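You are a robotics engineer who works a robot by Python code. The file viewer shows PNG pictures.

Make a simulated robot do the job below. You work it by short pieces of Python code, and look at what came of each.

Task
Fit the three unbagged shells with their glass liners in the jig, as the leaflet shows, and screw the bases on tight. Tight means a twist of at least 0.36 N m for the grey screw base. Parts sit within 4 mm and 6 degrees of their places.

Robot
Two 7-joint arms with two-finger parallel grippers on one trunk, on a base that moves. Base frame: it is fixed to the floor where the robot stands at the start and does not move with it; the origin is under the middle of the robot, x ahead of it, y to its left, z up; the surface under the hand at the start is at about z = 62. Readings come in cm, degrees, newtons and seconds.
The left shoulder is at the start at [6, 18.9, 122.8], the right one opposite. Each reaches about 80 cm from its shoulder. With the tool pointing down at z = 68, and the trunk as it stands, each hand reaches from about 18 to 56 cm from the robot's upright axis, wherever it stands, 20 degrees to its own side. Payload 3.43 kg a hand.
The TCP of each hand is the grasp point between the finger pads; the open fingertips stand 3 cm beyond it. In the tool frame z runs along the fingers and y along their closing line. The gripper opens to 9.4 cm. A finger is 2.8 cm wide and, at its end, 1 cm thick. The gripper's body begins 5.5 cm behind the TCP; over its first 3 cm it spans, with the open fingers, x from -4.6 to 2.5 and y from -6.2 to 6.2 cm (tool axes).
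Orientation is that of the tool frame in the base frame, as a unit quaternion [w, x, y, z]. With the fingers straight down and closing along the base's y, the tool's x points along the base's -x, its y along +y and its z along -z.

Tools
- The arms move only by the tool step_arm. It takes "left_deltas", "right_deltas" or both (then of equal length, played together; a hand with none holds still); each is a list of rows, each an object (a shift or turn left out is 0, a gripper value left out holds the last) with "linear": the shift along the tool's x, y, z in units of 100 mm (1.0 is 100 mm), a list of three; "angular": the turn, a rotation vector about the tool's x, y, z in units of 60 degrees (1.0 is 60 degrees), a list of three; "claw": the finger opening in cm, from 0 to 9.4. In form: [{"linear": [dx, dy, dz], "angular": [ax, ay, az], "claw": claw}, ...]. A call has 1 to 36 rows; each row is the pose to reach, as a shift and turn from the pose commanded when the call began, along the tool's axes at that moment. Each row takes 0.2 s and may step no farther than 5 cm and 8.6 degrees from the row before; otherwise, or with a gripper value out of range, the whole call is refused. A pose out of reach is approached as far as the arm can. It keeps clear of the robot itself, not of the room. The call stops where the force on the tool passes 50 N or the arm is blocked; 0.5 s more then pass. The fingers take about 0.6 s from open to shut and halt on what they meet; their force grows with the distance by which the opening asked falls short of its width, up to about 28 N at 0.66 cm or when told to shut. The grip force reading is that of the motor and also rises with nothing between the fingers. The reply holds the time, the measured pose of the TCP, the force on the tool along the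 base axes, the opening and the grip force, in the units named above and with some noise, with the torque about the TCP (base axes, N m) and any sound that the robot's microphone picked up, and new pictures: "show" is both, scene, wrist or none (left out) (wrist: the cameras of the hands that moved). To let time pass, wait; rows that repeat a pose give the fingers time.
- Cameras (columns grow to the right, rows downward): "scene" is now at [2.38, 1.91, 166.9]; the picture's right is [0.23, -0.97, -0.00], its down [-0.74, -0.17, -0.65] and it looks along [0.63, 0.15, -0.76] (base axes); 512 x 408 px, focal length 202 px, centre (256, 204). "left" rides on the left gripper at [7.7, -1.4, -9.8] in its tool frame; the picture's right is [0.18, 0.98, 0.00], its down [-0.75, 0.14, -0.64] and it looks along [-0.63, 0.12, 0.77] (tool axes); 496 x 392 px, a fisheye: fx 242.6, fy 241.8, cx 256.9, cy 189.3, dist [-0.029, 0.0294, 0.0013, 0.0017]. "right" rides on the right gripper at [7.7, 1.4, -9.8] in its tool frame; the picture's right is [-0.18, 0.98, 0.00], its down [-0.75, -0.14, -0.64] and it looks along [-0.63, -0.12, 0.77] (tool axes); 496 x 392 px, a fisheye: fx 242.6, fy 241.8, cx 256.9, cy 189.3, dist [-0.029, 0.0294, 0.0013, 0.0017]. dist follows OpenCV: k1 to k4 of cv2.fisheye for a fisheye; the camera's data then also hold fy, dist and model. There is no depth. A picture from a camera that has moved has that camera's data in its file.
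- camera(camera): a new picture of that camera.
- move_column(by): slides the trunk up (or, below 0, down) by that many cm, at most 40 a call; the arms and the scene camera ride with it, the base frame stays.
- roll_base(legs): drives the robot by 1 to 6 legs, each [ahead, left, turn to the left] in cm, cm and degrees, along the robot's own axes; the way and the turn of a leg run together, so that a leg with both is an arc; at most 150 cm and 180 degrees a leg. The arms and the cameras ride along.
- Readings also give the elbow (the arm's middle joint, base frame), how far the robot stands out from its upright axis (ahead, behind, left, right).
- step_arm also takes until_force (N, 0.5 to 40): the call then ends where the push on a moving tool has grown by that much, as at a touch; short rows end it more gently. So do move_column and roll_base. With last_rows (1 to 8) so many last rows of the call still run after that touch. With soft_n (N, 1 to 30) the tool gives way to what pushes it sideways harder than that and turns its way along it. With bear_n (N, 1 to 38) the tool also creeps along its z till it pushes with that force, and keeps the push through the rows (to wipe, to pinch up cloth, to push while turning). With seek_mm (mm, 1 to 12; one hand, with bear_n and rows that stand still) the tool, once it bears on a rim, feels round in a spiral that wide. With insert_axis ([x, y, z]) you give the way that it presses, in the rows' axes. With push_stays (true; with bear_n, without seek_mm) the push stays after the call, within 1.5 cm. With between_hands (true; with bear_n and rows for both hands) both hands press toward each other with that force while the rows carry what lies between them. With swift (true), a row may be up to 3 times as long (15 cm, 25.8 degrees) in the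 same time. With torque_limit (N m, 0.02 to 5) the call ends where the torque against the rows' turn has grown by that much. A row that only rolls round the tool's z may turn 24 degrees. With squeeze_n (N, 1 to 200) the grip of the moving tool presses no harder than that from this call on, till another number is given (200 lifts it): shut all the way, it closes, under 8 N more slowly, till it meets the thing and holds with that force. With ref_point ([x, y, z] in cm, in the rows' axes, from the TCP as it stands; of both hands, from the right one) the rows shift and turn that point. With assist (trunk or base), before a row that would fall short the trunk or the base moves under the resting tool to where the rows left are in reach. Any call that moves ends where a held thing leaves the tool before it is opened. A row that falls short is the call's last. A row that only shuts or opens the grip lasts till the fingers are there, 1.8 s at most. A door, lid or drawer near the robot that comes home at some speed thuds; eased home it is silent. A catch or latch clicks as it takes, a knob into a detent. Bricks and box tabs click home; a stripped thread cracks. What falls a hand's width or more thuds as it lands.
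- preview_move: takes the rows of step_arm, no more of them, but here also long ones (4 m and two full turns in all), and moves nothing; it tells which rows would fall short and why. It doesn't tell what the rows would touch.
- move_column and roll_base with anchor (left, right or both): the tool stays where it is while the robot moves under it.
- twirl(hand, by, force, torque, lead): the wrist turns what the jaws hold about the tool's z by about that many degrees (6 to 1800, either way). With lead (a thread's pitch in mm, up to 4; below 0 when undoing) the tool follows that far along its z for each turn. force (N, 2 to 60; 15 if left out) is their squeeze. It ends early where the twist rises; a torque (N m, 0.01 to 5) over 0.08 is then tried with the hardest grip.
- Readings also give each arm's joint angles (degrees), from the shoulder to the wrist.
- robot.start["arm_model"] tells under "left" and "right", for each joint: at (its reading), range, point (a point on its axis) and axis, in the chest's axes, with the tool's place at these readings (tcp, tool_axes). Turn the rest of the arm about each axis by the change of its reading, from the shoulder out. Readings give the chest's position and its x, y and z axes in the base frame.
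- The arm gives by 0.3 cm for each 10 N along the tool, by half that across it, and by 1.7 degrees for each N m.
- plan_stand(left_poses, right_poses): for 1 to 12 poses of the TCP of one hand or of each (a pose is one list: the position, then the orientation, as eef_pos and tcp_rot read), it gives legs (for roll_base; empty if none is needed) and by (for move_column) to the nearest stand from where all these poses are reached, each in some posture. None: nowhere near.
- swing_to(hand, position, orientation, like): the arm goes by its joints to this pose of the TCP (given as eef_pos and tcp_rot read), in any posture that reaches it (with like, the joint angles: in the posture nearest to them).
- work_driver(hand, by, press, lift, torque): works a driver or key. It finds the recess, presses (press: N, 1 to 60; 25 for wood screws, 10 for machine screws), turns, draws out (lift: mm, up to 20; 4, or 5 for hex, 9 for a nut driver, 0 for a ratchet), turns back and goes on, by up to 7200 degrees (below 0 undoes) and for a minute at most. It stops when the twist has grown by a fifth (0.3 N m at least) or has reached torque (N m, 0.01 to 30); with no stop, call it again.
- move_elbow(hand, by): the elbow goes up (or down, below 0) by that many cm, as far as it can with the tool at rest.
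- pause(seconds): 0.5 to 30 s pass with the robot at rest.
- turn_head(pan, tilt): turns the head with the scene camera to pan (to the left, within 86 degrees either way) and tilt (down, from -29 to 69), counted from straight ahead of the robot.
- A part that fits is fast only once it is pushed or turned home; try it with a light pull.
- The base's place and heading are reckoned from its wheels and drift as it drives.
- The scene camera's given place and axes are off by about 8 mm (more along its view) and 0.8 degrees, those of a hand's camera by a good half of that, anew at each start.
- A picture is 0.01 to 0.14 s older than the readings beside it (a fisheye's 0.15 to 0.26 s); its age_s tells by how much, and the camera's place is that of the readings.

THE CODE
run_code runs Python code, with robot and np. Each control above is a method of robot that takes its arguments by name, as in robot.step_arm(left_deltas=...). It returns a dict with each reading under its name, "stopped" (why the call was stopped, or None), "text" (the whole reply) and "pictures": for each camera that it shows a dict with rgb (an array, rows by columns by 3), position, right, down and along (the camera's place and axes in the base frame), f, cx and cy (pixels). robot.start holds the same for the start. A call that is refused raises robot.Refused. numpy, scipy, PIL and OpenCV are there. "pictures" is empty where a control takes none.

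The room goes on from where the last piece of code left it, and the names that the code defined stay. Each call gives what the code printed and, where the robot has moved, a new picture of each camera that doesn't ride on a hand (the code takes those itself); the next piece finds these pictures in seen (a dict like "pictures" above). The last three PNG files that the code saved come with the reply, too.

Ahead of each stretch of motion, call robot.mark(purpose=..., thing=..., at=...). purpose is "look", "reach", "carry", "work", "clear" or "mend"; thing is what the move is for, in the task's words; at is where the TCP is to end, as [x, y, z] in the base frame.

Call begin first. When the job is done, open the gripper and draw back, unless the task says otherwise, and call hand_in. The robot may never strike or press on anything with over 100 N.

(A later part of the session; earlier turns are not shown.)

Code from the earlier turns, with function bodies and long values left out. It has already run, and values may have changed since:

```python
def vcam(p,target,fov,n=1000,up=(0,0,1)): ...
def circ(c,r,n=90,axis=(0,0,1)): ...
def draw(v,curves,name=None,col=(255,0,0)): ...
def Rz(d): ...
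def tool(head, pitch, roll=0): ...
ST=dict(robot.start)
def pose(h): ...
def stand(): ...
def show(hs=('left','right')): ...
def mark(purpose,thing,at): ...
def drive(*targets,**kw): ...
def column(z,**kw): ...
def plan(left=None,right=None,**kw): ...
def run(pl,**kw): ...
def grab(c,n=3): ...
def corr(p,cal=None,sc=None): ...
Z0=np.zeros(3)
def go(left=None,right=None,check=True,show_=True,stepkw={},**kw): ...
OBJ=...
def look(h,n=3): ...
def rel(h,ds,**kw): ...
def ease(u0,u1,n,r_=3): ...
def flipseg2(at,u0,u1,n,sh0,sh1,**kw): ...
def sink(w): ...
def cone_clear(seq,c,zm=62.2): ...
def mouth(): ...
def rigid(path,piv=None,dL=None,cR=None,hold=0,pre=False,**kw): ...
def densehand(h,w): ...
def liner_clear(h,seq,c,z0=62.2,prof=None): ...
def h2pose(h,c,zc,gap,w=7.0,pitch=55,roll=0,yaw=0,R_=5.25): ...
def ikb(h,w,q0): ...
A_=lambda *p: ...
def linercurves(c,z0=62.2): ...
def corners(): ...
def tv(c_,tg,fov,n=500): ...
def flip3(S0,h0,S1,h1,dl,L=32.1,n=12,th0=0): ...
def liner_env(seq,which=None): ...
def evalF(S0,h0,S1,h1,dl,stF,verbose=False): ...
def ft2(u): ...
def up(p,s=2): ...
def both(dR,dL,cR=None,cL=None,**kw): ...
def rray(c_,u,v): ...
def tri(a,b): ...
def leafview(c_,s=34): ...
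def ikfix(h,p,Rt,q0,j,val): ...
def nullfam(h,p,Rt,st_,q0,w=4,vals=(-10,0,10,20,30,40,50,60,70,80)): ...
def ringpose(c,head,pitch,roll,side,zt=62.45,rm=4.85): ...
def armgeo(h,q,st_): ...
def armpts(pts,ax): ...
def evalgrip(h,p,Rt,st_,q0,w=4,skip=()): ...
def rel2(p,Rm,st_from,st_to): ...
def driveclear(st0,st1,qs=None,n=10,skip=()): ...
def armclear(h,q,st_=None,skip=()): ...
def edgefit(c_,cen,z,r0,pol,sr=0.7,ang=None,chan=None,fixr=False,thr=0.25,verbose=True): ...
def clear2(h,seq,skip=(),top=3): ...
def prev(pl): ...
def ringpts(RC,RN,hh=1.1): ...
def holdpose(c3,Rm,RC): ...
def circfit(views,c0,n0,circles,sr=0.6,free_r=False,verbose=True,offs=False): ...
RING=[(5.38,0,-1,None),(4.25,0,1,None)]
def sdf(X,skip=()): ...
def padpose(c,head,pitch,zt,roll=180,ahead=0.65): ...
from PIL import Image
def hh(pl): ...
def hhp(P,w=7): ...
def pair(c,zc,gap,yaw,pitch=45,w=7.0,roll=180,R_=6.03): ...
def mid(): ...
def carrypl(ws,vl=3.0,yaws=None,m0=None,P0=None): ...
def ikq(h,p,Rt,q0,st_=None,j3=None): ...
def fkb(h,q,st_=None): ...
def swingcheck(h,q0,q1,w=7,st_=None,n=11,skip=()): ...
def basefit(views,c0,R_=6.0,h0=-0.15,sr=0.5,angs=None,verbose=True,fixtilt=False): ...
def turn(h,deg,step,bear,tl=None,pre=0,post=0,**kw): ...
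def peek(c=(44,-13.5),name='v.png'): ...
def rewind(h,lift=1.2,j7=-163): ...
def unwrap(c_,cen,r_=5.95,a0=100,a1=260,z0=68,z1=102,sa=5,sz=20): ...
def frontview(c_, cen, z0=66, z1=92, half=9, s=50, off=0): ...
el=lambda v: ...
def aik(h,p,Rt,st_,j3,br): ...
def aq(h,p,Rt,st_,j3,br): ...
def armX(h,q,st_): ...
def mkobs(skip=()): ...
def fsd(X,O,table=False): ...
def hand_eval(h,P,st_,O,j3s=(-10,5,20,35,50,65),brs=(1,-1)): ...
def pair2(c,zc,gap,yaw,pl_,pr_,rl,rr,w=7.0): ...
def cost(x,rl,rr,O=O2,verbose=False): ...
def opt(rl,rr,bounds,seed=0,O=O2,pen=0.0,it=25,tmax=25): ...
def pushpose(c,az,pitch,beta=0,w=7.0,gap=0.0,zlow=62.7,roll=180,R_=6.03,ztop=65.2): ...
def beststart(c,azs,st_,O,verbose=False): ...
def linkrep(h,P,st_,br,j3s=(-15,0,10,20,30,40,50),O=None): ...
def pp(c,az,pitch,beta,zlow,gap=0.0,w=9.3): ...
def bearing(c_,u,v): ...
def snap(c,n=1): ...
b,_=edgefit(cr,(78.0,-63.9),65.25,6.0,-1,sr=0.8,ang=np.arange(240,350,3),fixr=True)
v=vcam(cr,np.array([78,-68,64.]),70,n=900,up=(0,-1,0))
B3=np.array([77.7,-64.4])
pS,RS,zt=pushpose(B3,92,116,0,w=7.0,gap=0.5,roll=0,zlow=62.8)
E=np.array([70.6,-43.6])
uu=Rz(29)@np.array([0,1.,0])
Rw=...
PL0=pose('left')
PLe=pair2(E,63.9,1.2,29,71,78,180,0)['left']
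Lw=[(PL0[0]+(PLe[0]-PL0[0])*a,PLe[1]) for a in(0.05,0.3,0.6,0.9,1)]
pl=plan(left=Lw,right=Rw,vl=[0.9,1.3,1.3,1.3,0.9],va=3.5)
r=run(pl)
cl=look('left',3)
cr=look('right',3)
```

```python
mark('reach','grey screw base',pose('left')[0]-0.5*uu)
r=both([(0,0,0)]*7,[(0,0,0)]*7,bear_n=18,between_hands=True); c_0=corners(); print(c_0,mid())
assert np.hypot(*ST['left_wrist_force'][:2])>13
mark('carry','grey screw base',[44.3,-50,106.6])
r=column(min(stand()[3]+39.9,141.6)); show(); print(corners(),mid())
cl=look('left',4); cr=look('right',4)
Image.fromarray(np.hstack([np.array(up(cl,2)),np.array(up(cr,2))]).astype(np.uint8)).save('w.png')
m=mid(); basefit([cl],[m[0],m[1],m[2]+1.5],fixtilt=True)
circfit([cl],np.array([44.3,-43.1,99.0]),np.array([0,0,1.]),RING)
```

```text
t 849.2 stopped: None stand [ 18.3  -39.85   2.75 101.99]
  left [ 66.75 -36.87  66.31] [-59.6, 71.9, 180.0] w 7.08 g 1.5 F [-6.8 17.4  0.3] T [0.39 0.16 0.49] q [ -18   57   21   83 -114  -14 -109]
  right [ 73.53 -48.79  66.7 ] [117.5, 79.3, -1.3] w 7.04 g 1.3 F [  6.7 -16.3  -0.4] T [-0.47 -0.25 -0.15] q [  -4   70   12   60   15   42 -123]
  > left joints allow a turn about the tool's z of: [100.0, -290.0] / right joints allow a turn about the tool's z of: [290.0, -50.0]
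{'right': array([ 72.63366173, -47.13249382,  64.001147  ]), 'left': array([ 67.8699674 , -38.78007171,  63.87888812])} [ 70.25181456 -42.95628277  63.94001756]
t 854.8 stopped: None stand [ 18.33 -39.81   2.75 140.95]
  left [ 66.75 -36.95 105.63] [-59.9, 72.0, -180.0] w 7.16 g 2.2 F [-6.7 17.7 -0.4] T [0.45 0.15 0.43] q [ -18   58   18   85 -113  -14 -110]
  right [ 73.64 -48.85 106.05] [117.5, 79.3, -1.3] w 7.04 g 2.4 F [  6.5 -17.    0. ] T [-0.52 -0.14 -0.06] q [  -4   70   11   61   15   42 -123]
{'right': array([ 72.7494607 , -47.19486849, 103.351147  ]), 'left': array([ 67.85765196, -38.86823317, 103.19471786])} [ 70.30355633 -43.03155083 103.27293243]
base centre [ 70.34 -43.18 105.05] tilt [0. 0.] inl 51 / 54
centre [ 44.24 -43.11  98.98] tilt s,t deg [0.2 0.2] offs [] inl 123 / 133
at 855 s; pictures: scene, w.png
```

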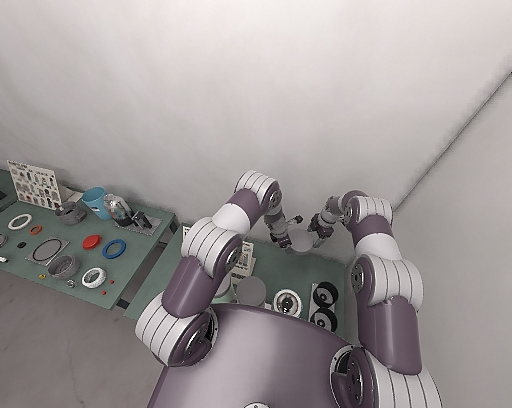

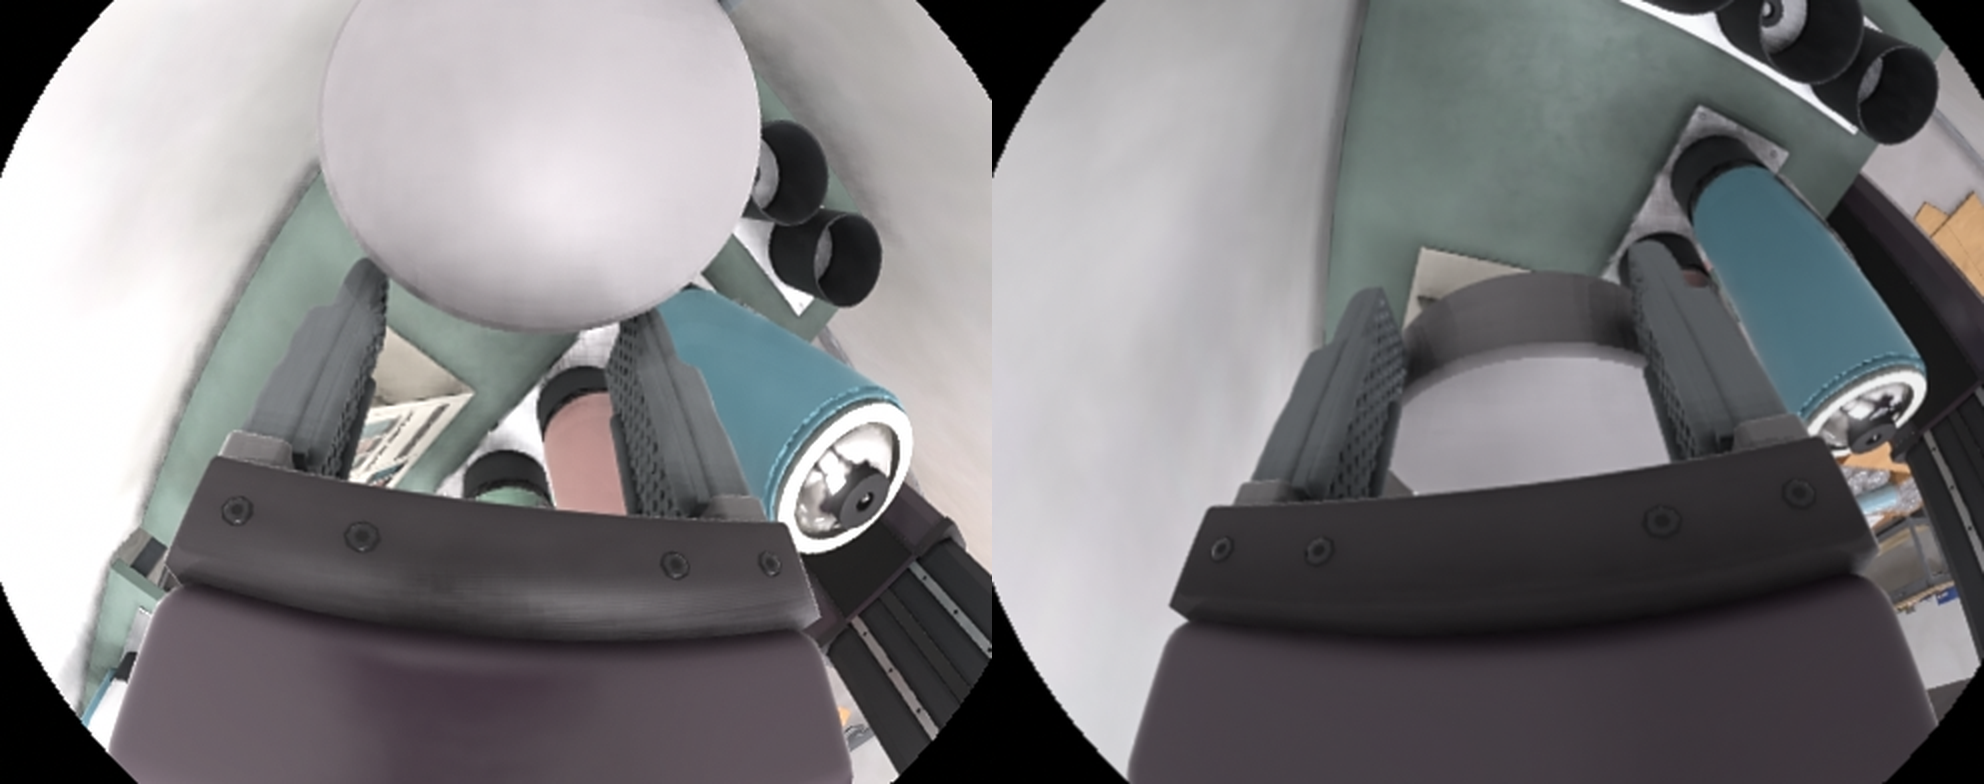

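```python
f=[0.08,0.25,0.5,0.75,0.92,1]; w_=Rz(29)@np.array([1.,0,0])
r=both([(0,0,1.25*a) for a in f],[np.array([0,0,1.3])*a+0.07*a*w_ for a in f],bear_n=18,between_hands=True); print(corners())
assert np.hypot(*ST['left_wrist_force'][:2])>13
CB=np.array([44.24,-43.11]); m=mid(); st0=stand(); D=-29; rel_=Rz(D)@np.r_[m[:2]+[0.03,-0.15]-st0[:2],0]; st1=(CB[0]-rel_[0],CB[1]-rel_[1],st0[2]+D,st0[3]); print(st1)
driveclear(st0,st1,skip=('base3',))
mark('carry','grey screw base',rel2(*pose('right'),st0,st1)[0])
r=drive(st1[:3]); show(); print(mid())
cl=look('left',4); cr=look('right',4)
Image.fromarray(np.hstack([np.array(up(cl,2)),np.array(up(cr,2))]).astype(np.uint8)).save('w.png')
v=vcam(cr,np.array([44.2,-47,101.]),60,n=1000,up=(0,1,0)); draw(v,[circ(np.r_[CB,99.0],5.38),circ(np.r_[CB,99.0],4.25)],name='v.png')
```

```text
t 856.3 stopped: None stand [ 18.32 -39.81   2.75 140.94]
  left [ 66.87 -36.89 106.95] [-59.9, 72.0, -180.0] w 7.16 g 2.9 F [-7.8 16.9  0.6] T [0.44 0.07 0.34] q [ -18   57   16   88 -116  -14 -107]
  right [ 73.57 -48.93 107.36] [116.4, 79.5, -2.3] w 7.08 g 2.2 F [  7.9 -17.   -0.7] T [-0.51 -0.12 -0.13] q [  -4   68   11   63   15   43 -123]
  > left joints allow a turn about the tool's z of: [100.0, -290.0] / right joints allow a turn about the tool's z of: [290.0, -50.0]
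{'right': array([ 72.69321963, -47.27701923, 104.6554326 ]), 'left': array([ 67.97594069, -38.80414123, 104.51471786])}
(np.float64(0.3565444357466916), np.float64(-14.921666217146619), np.float64(-26.25278152497495), np.float64(140.94))
left drive [(3.1, 'hand', 'base2')] [(19.7, 'arm', 'wallB')]
right drive [(4.9, 'hand', 'pipB')] [(8.1, 'arm', 'wallB')]
t 867.7 stopped: None stand [  1.   -15.37 -27.5  140.99]
  left [ 44.36 -37.2  106.93] [-91.1, 72.1, 179.2] w 7.15 g 2.4 F [ 2.7 17.5 -0.5] T [ 0.42 -0.17  0.41] q [ -18   57   16   88 -116  -14 -107]
  right [ 44.03 -51.   107.24] [86.8, 79.3, -1.6] w 7.09 g 2.2 F [ -3.  -18.3   0.7] T [-0.46  0.22 -0.1 ] q [  -4   68   11   63   15   43 -123]
[ 44.21747434 -44.26162702 104.51760304]
at 868 s; pictures: scene, w.png, v.png
```

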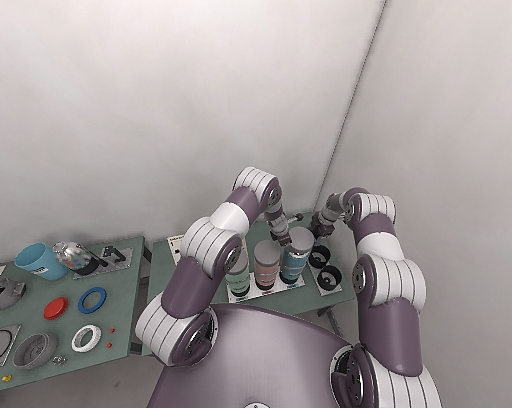

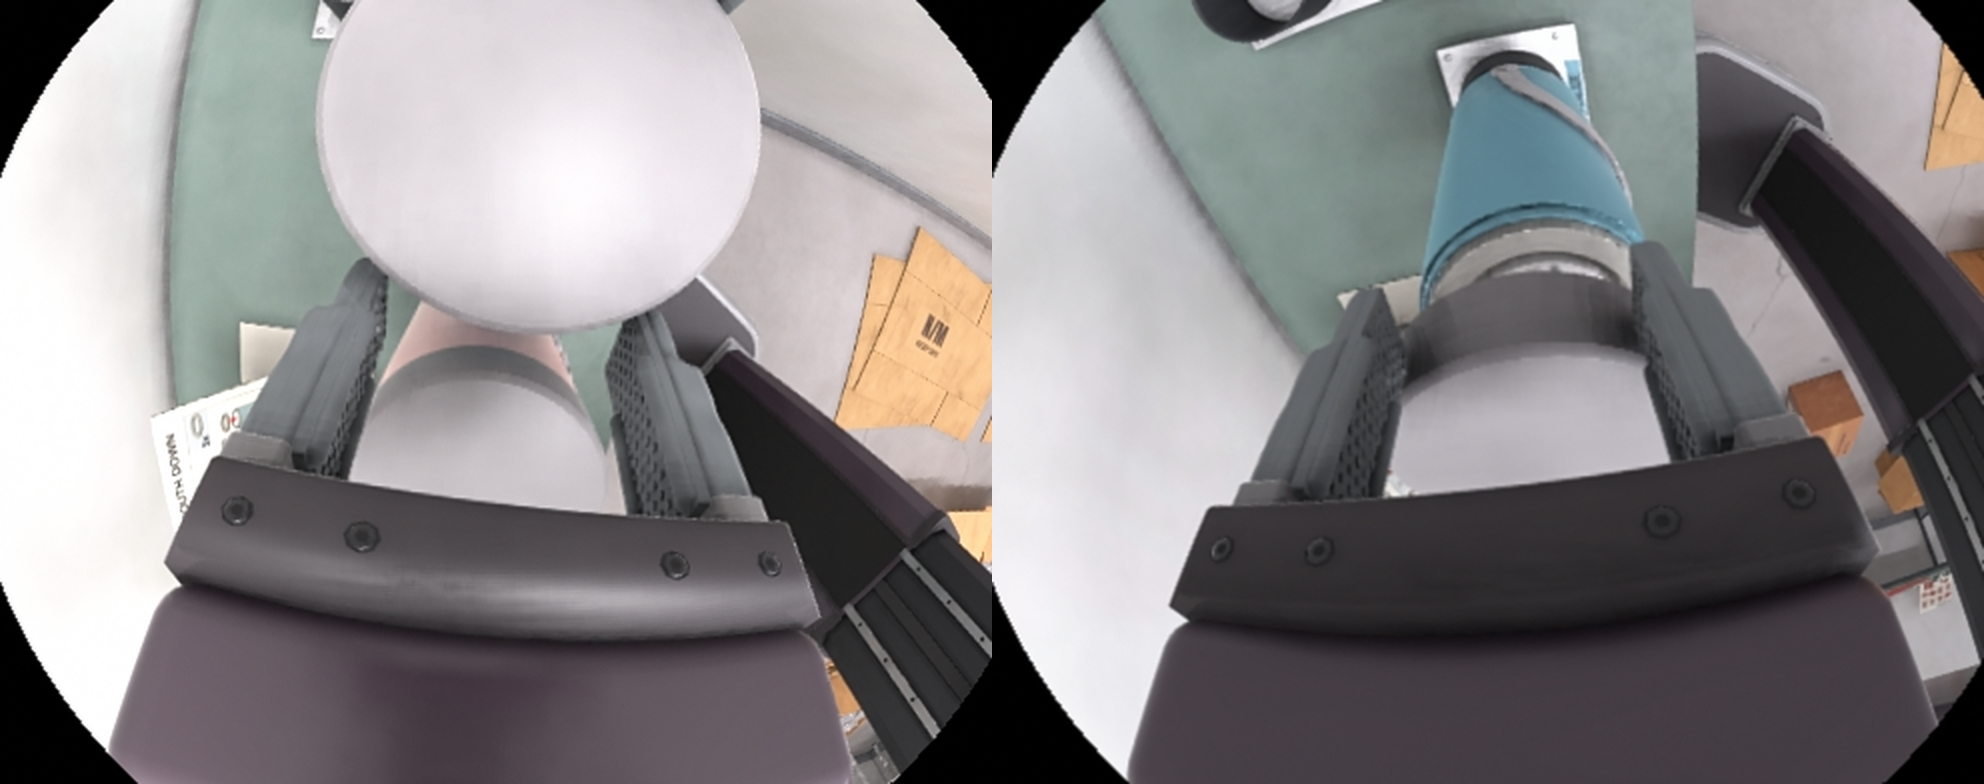

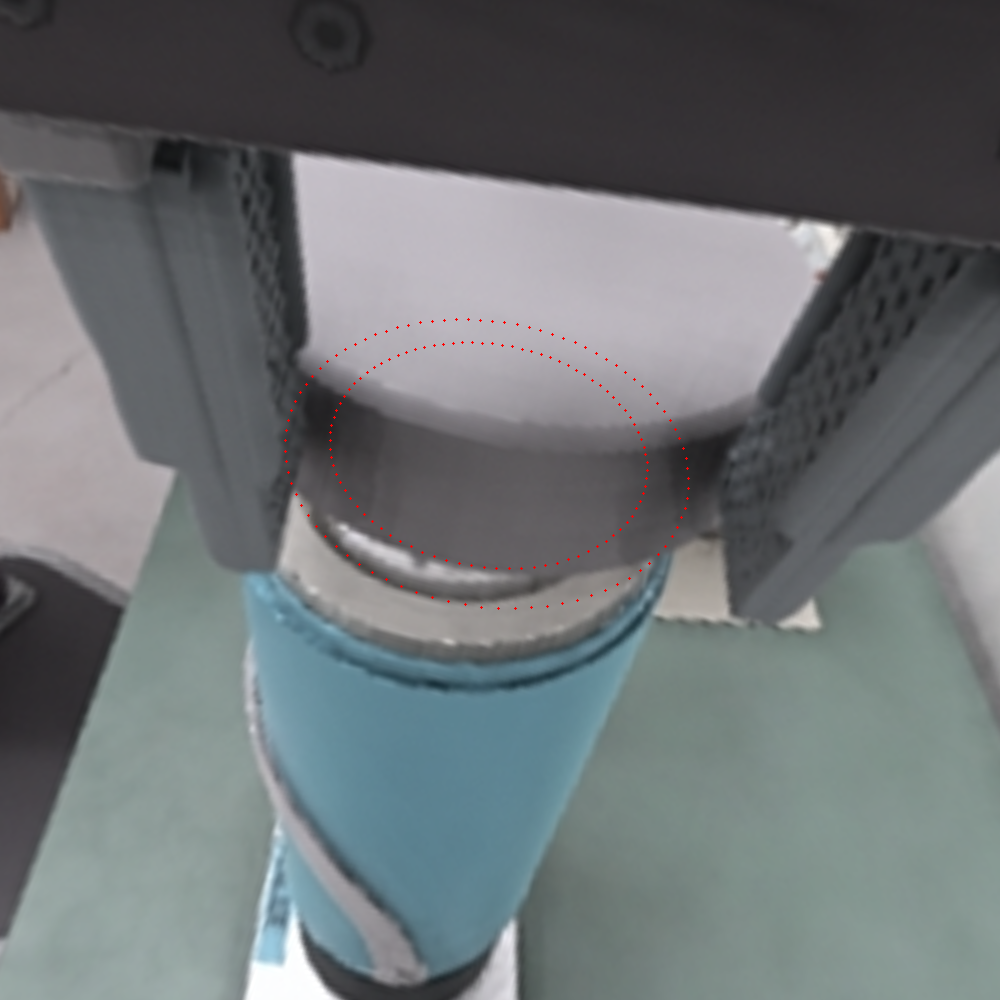

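```python
m=mid(); c0=np.array([43.55,-44.1])
a,_=edgefit(cr,c0,99.0,5.38,-1,sr=0.4,ang=np.arange(220,325,3),chan=[1,0,0],fixr=True)
a2,_=edgefit(cr,c0,99.0,4.25,+1,sr=0.4,ang=np.arange(230,290,3),chan=[0,1,0],fixr=True)
xb_=basefit([cl],[m[0],m[1],m[2]+1.7],fixtilt=True)
for dz in(1.2,1.35,1.5): b,_=edgefit(cr,m[:2]+[-0.1,-0.2],m[2]+dz,6.02,-1,sr=0.4,ang=np.arange(238,305,2),fixr=True)
b,_=edgefit(cr,m[:2]+[-0.1,-0.2],m[2]+1.35,6.02,-1,sr=0.4,ang=np.arange(238,305,2),fixr=True)
draw(v,[circ(np.r_[a,99.0],5.38),circ(np.r_[a,99.0],4.25),circ(np.r_[b,m[2]+1.35],6.02),circ(np.r_[b,m[2]-1.65],6.02)],name='v.png'); print(m,corners())
```

```text
c [ 43.48 -44.15] r 5.38 inl 31 / 35
c [ 43.49 -44.15] r 4.25 inl 20 / 20
base centre [ 44.29 -44.38 106.33] tilt [0. 0.] inl 65 / 82
c [ 44.19 -44.18] r 6.02 inl 34 / 34
c [ 44.15 -44.33] r 6.02 inl 34 / 34
c [ 44.12 -44.47] r 6.02 inl 34 / 34
c [ 44.15 -44.33] r 6.02 inl 34 / 34
[ 44.21747434 -44.26162702 104.51760304] {'right': array([ 44.09318882, -49.11231146, 104.54353162]), 'left': array([ 44.34175987, -39.41094259, 104.49167446])}
at 868 s; pictures: v.png
```

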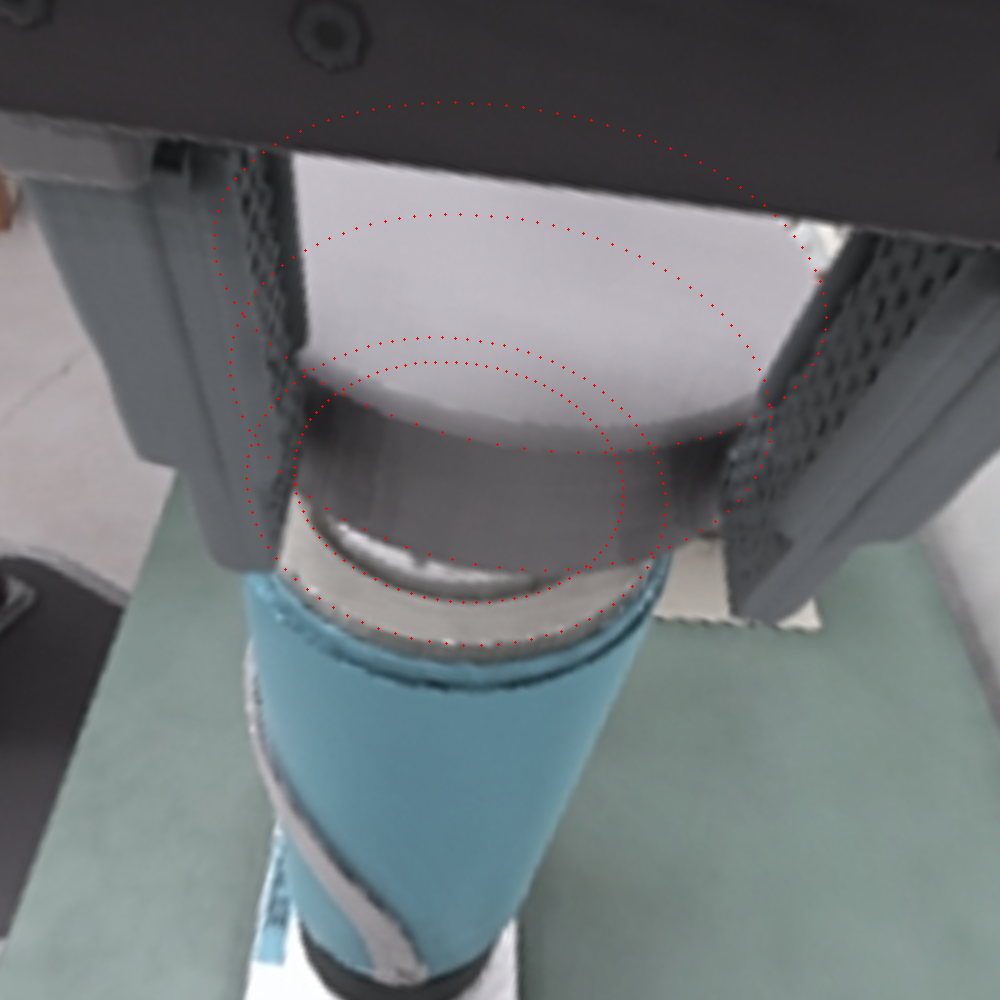

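```python
mark('carry','grey screw base',pose('right')[0]+[-0.67,0.24,-4.5])
f=[0.12,0.35,0.65,0.9,1,1,1,1,1,1,1]; z=[0.03,0.15,0.4,0.8,1.25,1.7,2.15,2.55,2.85,3.05,3.1]
ds=[(-0.67*a_,0.24*a_,-b_) for a_,b_ in zip(f,z)]
r=both(ds,ds,bear_n=18,between_hands=True); m=mid(); print(corners(),m)
cl=look('left',4); cr=look('right',4)
b,_=edgefit(cr,m[:2]+[-0.07,-0.1],m[2]+1.35,6.02,-1,sr=0.35,ang=np.arange(238,305,2),fixr=True)
s1,_=edgefit(cr,a,98.4,5.95,+1,sr=0.3,ang=np.arange(232,312,2),fixr=True)
basefit([cl],[m[0],m[1],m[2]+1.7],fixtilt=True)
v=vcam(cr,np.array([43.5,-48,100.]),60,n=1000,up=(0,1,0))
draw(v,[circ(np.r_[b,m[2]-1.65],6.02),circ(np.r_[s1,98.4],5.95)],name='v.png')
```

```text
t 870.5 stopped: None stand [  0.97 -15.2  -27.5  141.  ]
  left [ 43.62 -36.77 103.95] [-90.8, 72.1, 179.6] w 7.16 g 2.6 F [ 2.  19.1 -0.2] T [ 0.47 -0.09  0.34] q [ -18   59   22   82 -108  -13 -114]
  right [ 43.4  -50.57 104.29] [86.4, 79.4, -1.9] w 7.09 g 2.9 F [ -1.8 -17.8   0.4] T [-0.53  0.12 -0.13] q [  -4   71   12   61   16   40 -124]
  > left joints allow a turn about the tool's z of: [100.0, -300.0] / right joints allow a turn about the tool's z of: [290.0, -40.0]
{'right': array([ 43.47480596, -48.69367106, 101.5903192 ]), 'left': array([ 43.596806  , -38.97340418, 101.50969825])} [ 43.53580598 -43.83353762 101.55000872]
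c [ 43.54 -43.88] r 6.02 inl 34 / 34
c [ 43.53 -44.32] r 5.95 inl 40 / 40
base centre [ 43.54 -43.94 103.37] tilt [0. 0.] inl 67 / 83
at 871 s; pictures: scene, v.png
```

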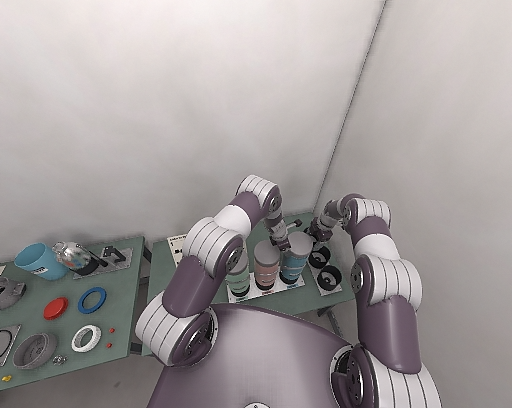

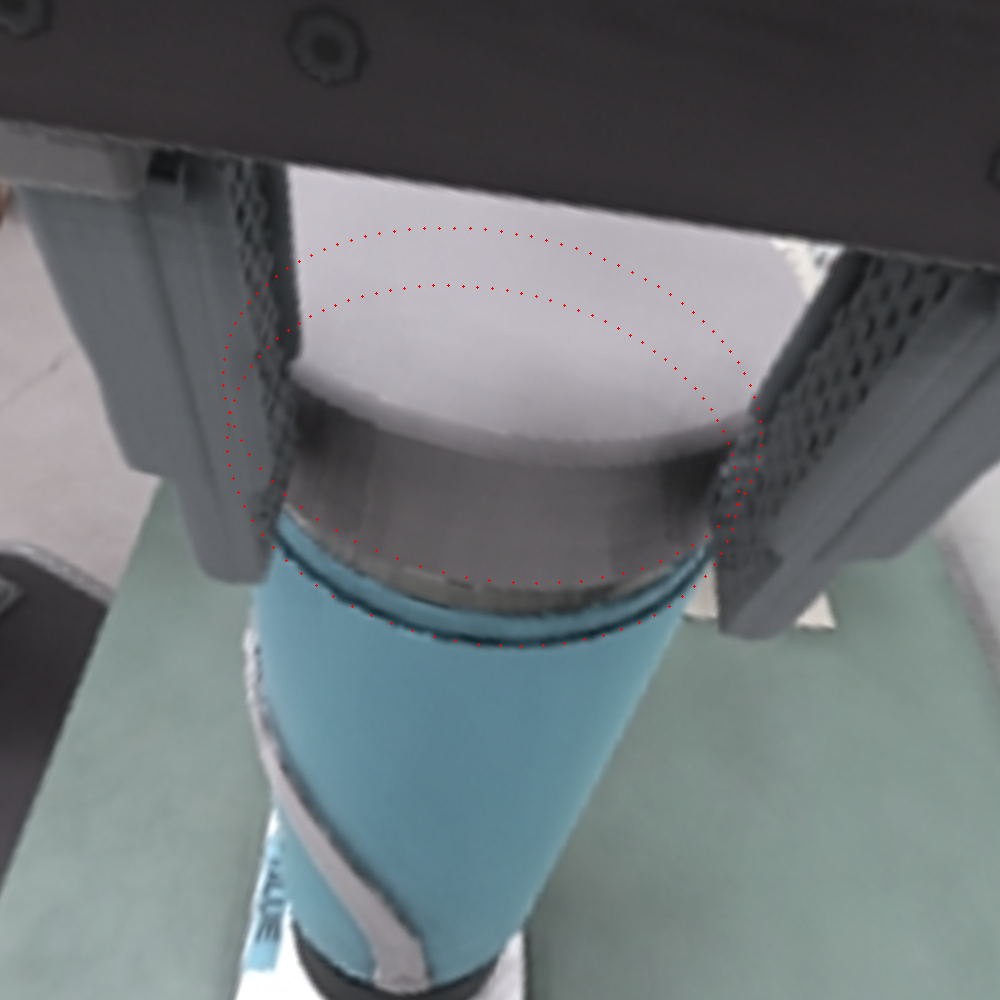

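```python
ds=[(0,-0.03,-z) for z in (0.08,0.28,0.55,0.82,1.05,1.25,1.38,1.45,1.45,1.45)]
r=both(ds,ds,bear_n=15,between_hands=True); m=mid(); print(corners(),m,r['left_mean force'],r['right_mean force'])
cl=look('left',4); cr=look('right',4)
basefit([cl],[m[0],m[1],m[2]+1.7],fixtilt=True)
v=vcam(cr,np.array([43.5,-48,100.]),60,n=1000,up=(0,1,0)); Image.fromarray(v['rgb'].astype(np.uint8)).save('v.png')
```

```text
t 872.9 stopped: None stand [  0.99 -15.18 -27.5  141.  ]
  left [ 43.6  -36.86 102.51] [-90.9, 72.0, 179.5] w 7.17 g 3.1 F [ 1.1 14.4 -0.4] T [ 0.34 -0.08  0.34] q [ -18   60   24   79 -106  -13 -116]
  right [ 43.31 -50.65 102.74] [86.3, 79.2, -2.1] w 7.12 g 2.7 F [ -1.4 -13.7  -1.1] T [-0.4   0.05 -0.21] q [  -4   74   12   59   16   40 -124]
  > left joints allow a turn about the tool's z of: [100.0, -300.0] / right joints allow a turn about the tool's z of: [290.0, -40.0]
{'right': array([ 43.38363516, -48.75995753, 100.04576825]), 'left': array([ 43.57182857, -39.06779409, 100.07539028])} [ 43.47773186 -43.91387581 100.06057926] [-4.01, 14.83, -0.19] [3.78, -14.54, -0.04]
base centre [ 43.51 -44.01 101.85] tilt [0. 0.] inl 65 / 82
at 873 s; pictures: scene, v.png
```

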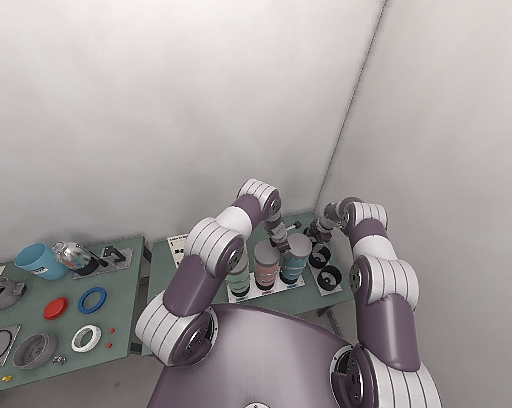

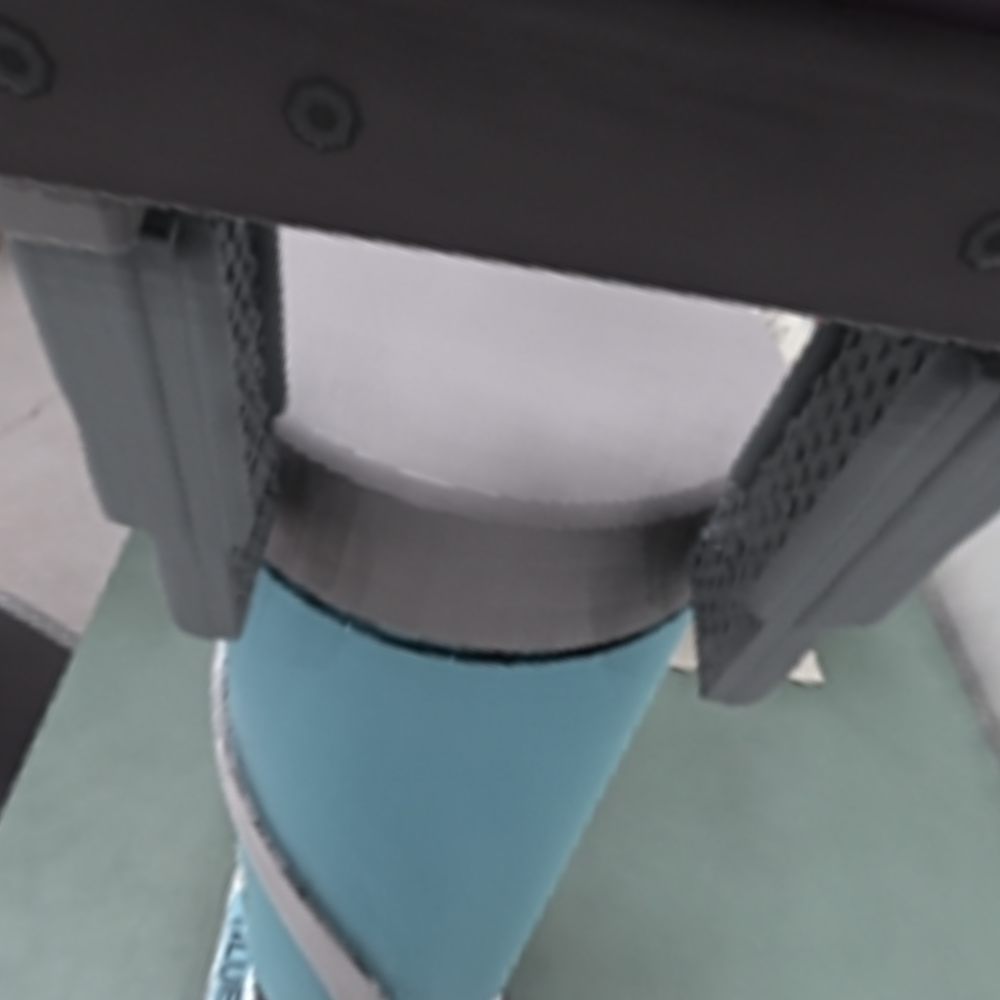

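```python
r=both([(0,0,-0.12),(0,0,-0.25),(0,0,-0.25)],[(0,0,-0.12),(0,0,-0.25),(0,0,-0.25)],bear_n=10,between_hands=True)
mark('clear','grey screw base',pose('right')[0]+[0,-0.3,0.3])
r=both([(0,-0.15,0.05),(0,-0.3,0.15),(0,-0.3,0.3)],[(0,0.12,0.05),(0,0.2,0.15),(0,0.2,0.3)],cR=[8.6,None,None],cL=[8.6,None,None])
cl=look('left',4); cr=look('right',4); x=basefit([cl],[43.5,-44.0,101.6],fixtilt=True); CPn=np.array([43.52,-44.0])
v=vcam(cr,np.array([43.5,-48,100.]),60,n=800,up=(0,1,0)); Image.fromarray(v['rgb'].astype(np.uint8)).save('v.png')
pL,RL=pose('left'); pR,RR=pose('right'); st0=stand()
for hd in range(-180,180,2):
    q,ov=aq('right',np.r_[CPn,106],tool(hd,90,0),st0,16,1)
    if -167<q[6]<=-165: HD=hd; print(hd,q.round(),ov)
Rv=tool(HD,90,0)
Lw=[(pL+[0,0.3,4.3],RL,8.6),(pL+[0,9,6],tool(-90,62,180),8.6),(pL+[0,14,6],tool(-90,58,180),8.6),(pL+[0,14.3,6],tool(-90,58,180),8.6)]
Rw=[(pR+[0,0,4.0],RR,8.6),(pR+[0,1.5,4.4],tool(88+(HD-88)*0.4,82,0),8.6),(np.r_[CPn+[0,-1.5],106.6],tool(88+(HD-88)*0.85,88,0),8.6),(np.r_[CPn,105.6],Rv,8.6)]
pl=plan(left=Lw,right=Rw,vl=[1.5,3.5,3,1.5]); prev(pl); hh(pl)
for i in range(5): print(i,(pl['left'][i][0]-pL).round(1),(pl['right'][i][0]-pR).round(1))
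```

```text
t 874.0 stopped: None stand [  0.93 -15.15 -27.5  141.01]
  left [ 43.57 -36.88 102.41] [-91.3, 71.7, 179.2] w 7.16 g 3.5 F [ 0.9 10.   1.8] T [ 0.18 -0.02  0.29] q [ -18   60   25   78 -105  -14 -118]
  right [ 43.33 -50.56 102.55] [86.6, 79.0, -1.8] w 7.13 g 3.2 F [-0.6 -8.9 -0.3] T [-0.26  0.07 -0.19] q [  -4   74   12   58   16   40 -125]
  > left joints allow a turn about the tool's z of: [100.0, -300.0] / right joints allow a turn about the tool's z of: [290.0, -40.0]
t 875.0 stopped: None stand [  0.96 -15.19 -27.5  141.  ]
  left [ 43.63 -37.05 102.71] [-92.1, 71.2, 178.9] w 8.64 g 0.0 F [-0.6  0.3 -0.4] T [ 0.02  0.   -0.01] q [ -18   60   24   78 -106  -14 -118]
  right [ 43.33 -50.69 102.72] [87.4, 78.4, -1.6] w 8.64 g 0.0 F [-0.2 -0.2  0.1] T [-0.01 -0.02  0.03] q [  -4   74   12   58   17   41 -126]
  > left joints allow a turn about the tool's z of: [100.0, -300.0] / right joints allow a turn about the tool's z of: [290.0, -40.0]
base centre [ 43.51 -43.82 101.79] tilt [0. 0.] inl 66 / 85
154 [ -16.   63.   16.   71.   -0.   30. -165.] -9.24939272486698
15 every row is in reach
hand-hand 4.6 at 0 end 10.8
0 [0.  0.  0.3] [0.  0.  0.3]
1 [0.  0.1 1. ] [0.  0.  0.9]
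2 [0.  0.1 2.1] [0. 0. 2.]
3 [0.  0.7 3.4] [0.  0.1 3.1]
4 [0.  1.9 4.3] [0.  0.3 3.8]
at 875 s; pictures: scene, v.png
```

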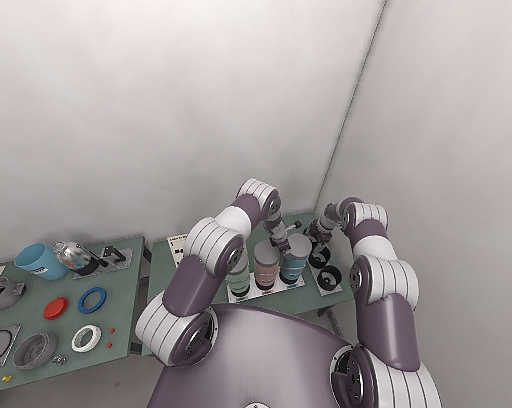

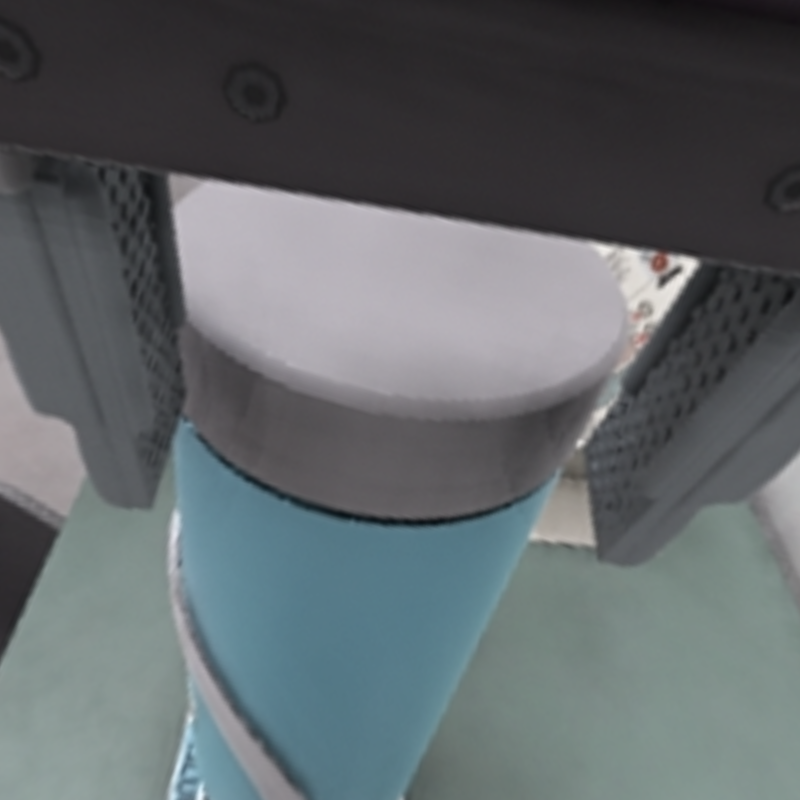

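```python
mark('reach','grey screw base',np.r_[CPn,105.6])
r=run(pl); show()
cr=look('right',4); cl=look('left',4); sc=corr(grab('scene',10),sc=Z0)
x=basefit([cr],[43.5,-44.0,101.6],fixtilt=True)
Image.fromarray(np.hstack([np.array(up(cl,2)),np.array(up(cr,2))]).astype(np.uint8)).save('w.png')
uB0=unwrap(sc,(43.5,-44.0),sa=4,sz=16); Image.fromarray(uB0).save('u.png')
Image.fromarray(np.hstack([frontview(sc,np.array(c),z0=52,z1=82,s=30) for c in((43.5,-14.3),(43.5,-29.1),(43.5,-44.0))])).save('u2.png')
```

```text
t 879.2 stopped: None stand [  1.   -15.11 -27.5  140.38]
  left [ 43.64 -22.67 108.46] [-89.8, 57.7, -179.5] w 8.64 g 0.1 F [ 0.5  0.  -0.3] T [-0.03 -0.02  0.  ] q [   7   24   64   82  -86  -30 -161]
  right [ 43.52 -44.01 105.78] [153.8, 89.8, 0.0] w 8.64 g 0.1 F [ 0.1  0.2 -0.5] T [-0.02  0.02  0.03] q [ -16   61   18   70    0   31 -165]
  > left joints allow a turn about the tool's z of: [30.0, -360.0] / right joints allow a turn about the tool's z of: [330.0, 0.0]
base centre [ 43.69 -44.01 101.62] tilt [0. 0.] inl 27 / 48
view azimuth 180.1902503201527
view azimuth 159.4218336729102
view azimuth 142.8829997033822
at 879 s; pictures: scene, w.png, u.png, u2.png
```

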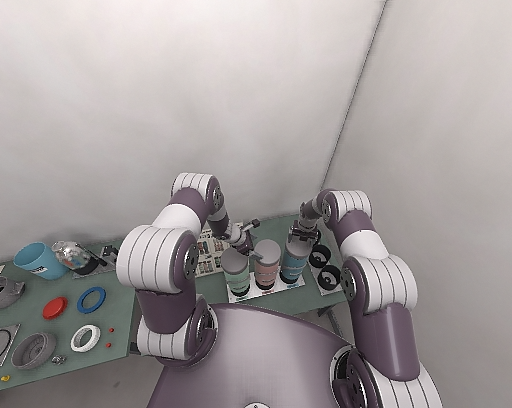

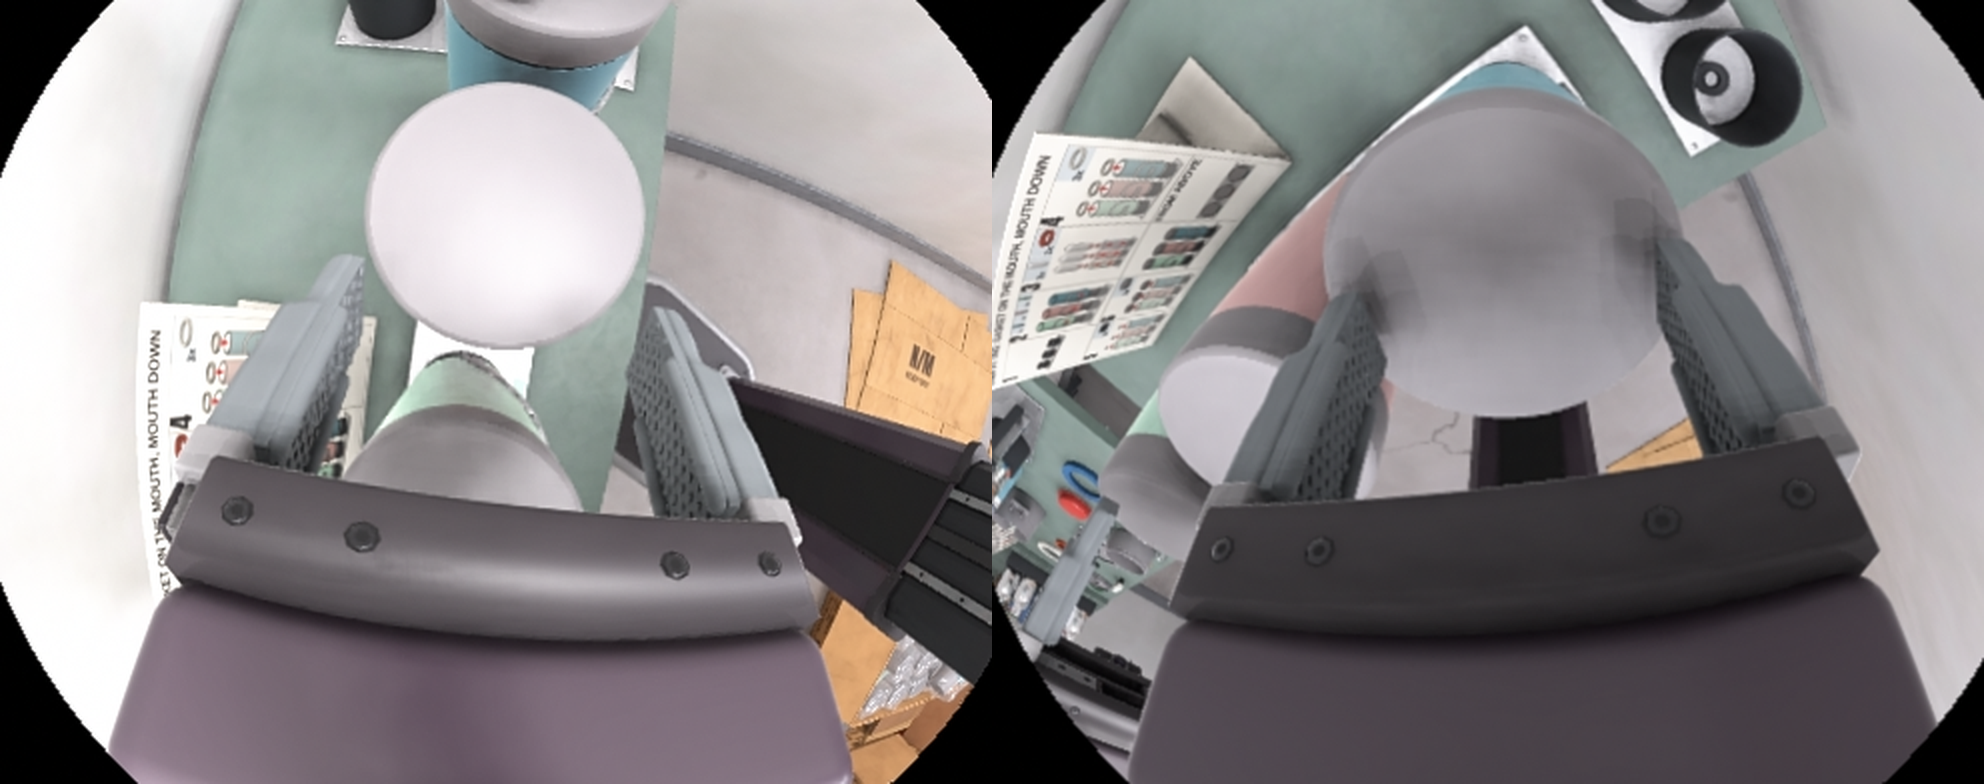

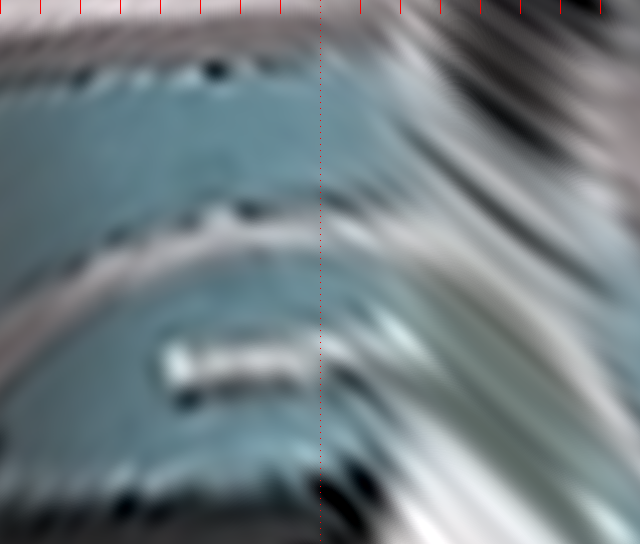

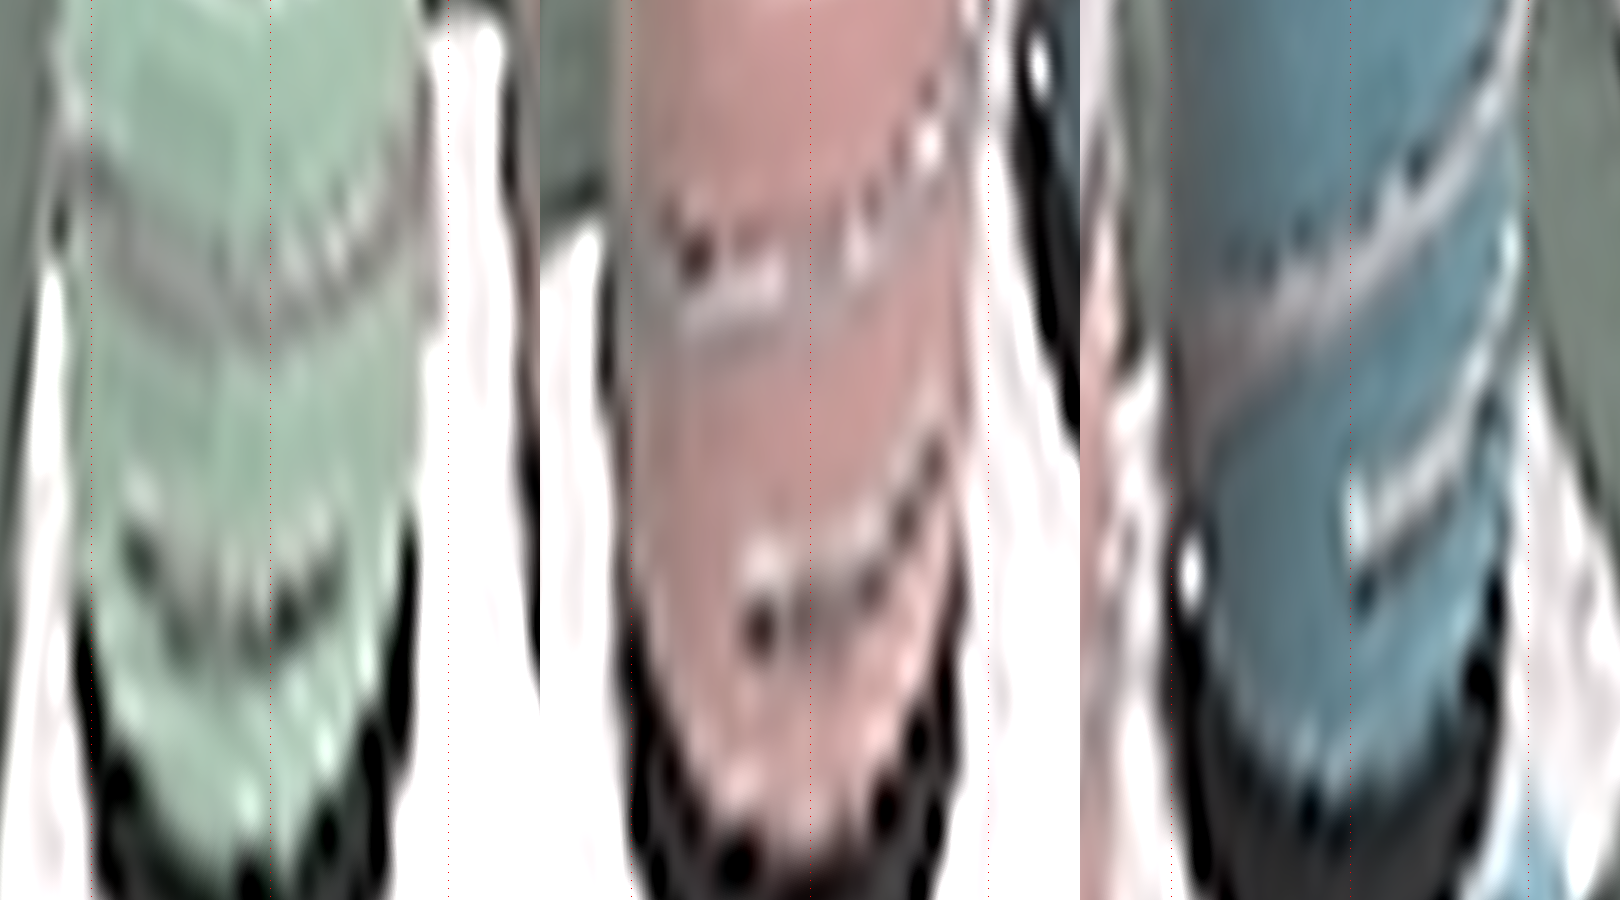

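```python
p=pose('right')[0]; d=np.array([43.63-p[0],-43.96-p[1],0])
mark('work','grey screw base',[43.63,-43.96,104.6])
r=rel('right',[d*0.6+[0,0,-0.4],d+[0,0,-0.8],d+[0,0,-1.05]])
r=turn('right',328,13,17,tl=0.19,pre=4,push_stays=True)
sc=corr(grab('scene',8),sc=Z0)
Image.fromarray(np.hstack([uB0,unwrap(sc,(43.5,-44.0),sa=4,sz=16)])).save('u.png')
```

```text
t 880.1 stopped: None stand [  1.   -15.1  -27.5  140.38]
  right [ 43.77 -43.98 104.75] [153.8, 89.9, 0.0] w 8.64 g 0.0 F [-0.4 -0.2  0.3] T [-0.02  0.01 -0.01] q [ -16   63   18   68    0   30 -165]
  > right joints allow a turn about the tool's z of: [330.0, 0.0]
t 886.6 stopped: None stand [  0.78 -15.   -27.5  140.39]
  right [ 43.92 -44.04 104.29] [-174.3, 89.6, 0.0] w 8.67 g 0.7 F [ 1.4  1.  17.2] T [-0.04  0.04  0.05] q [-16  63  20  66   0  31 162]
  > right joints allow a turn about the tool's z of: [10.0, -330.0]
at 887 s; pictures: scene, u.png
```

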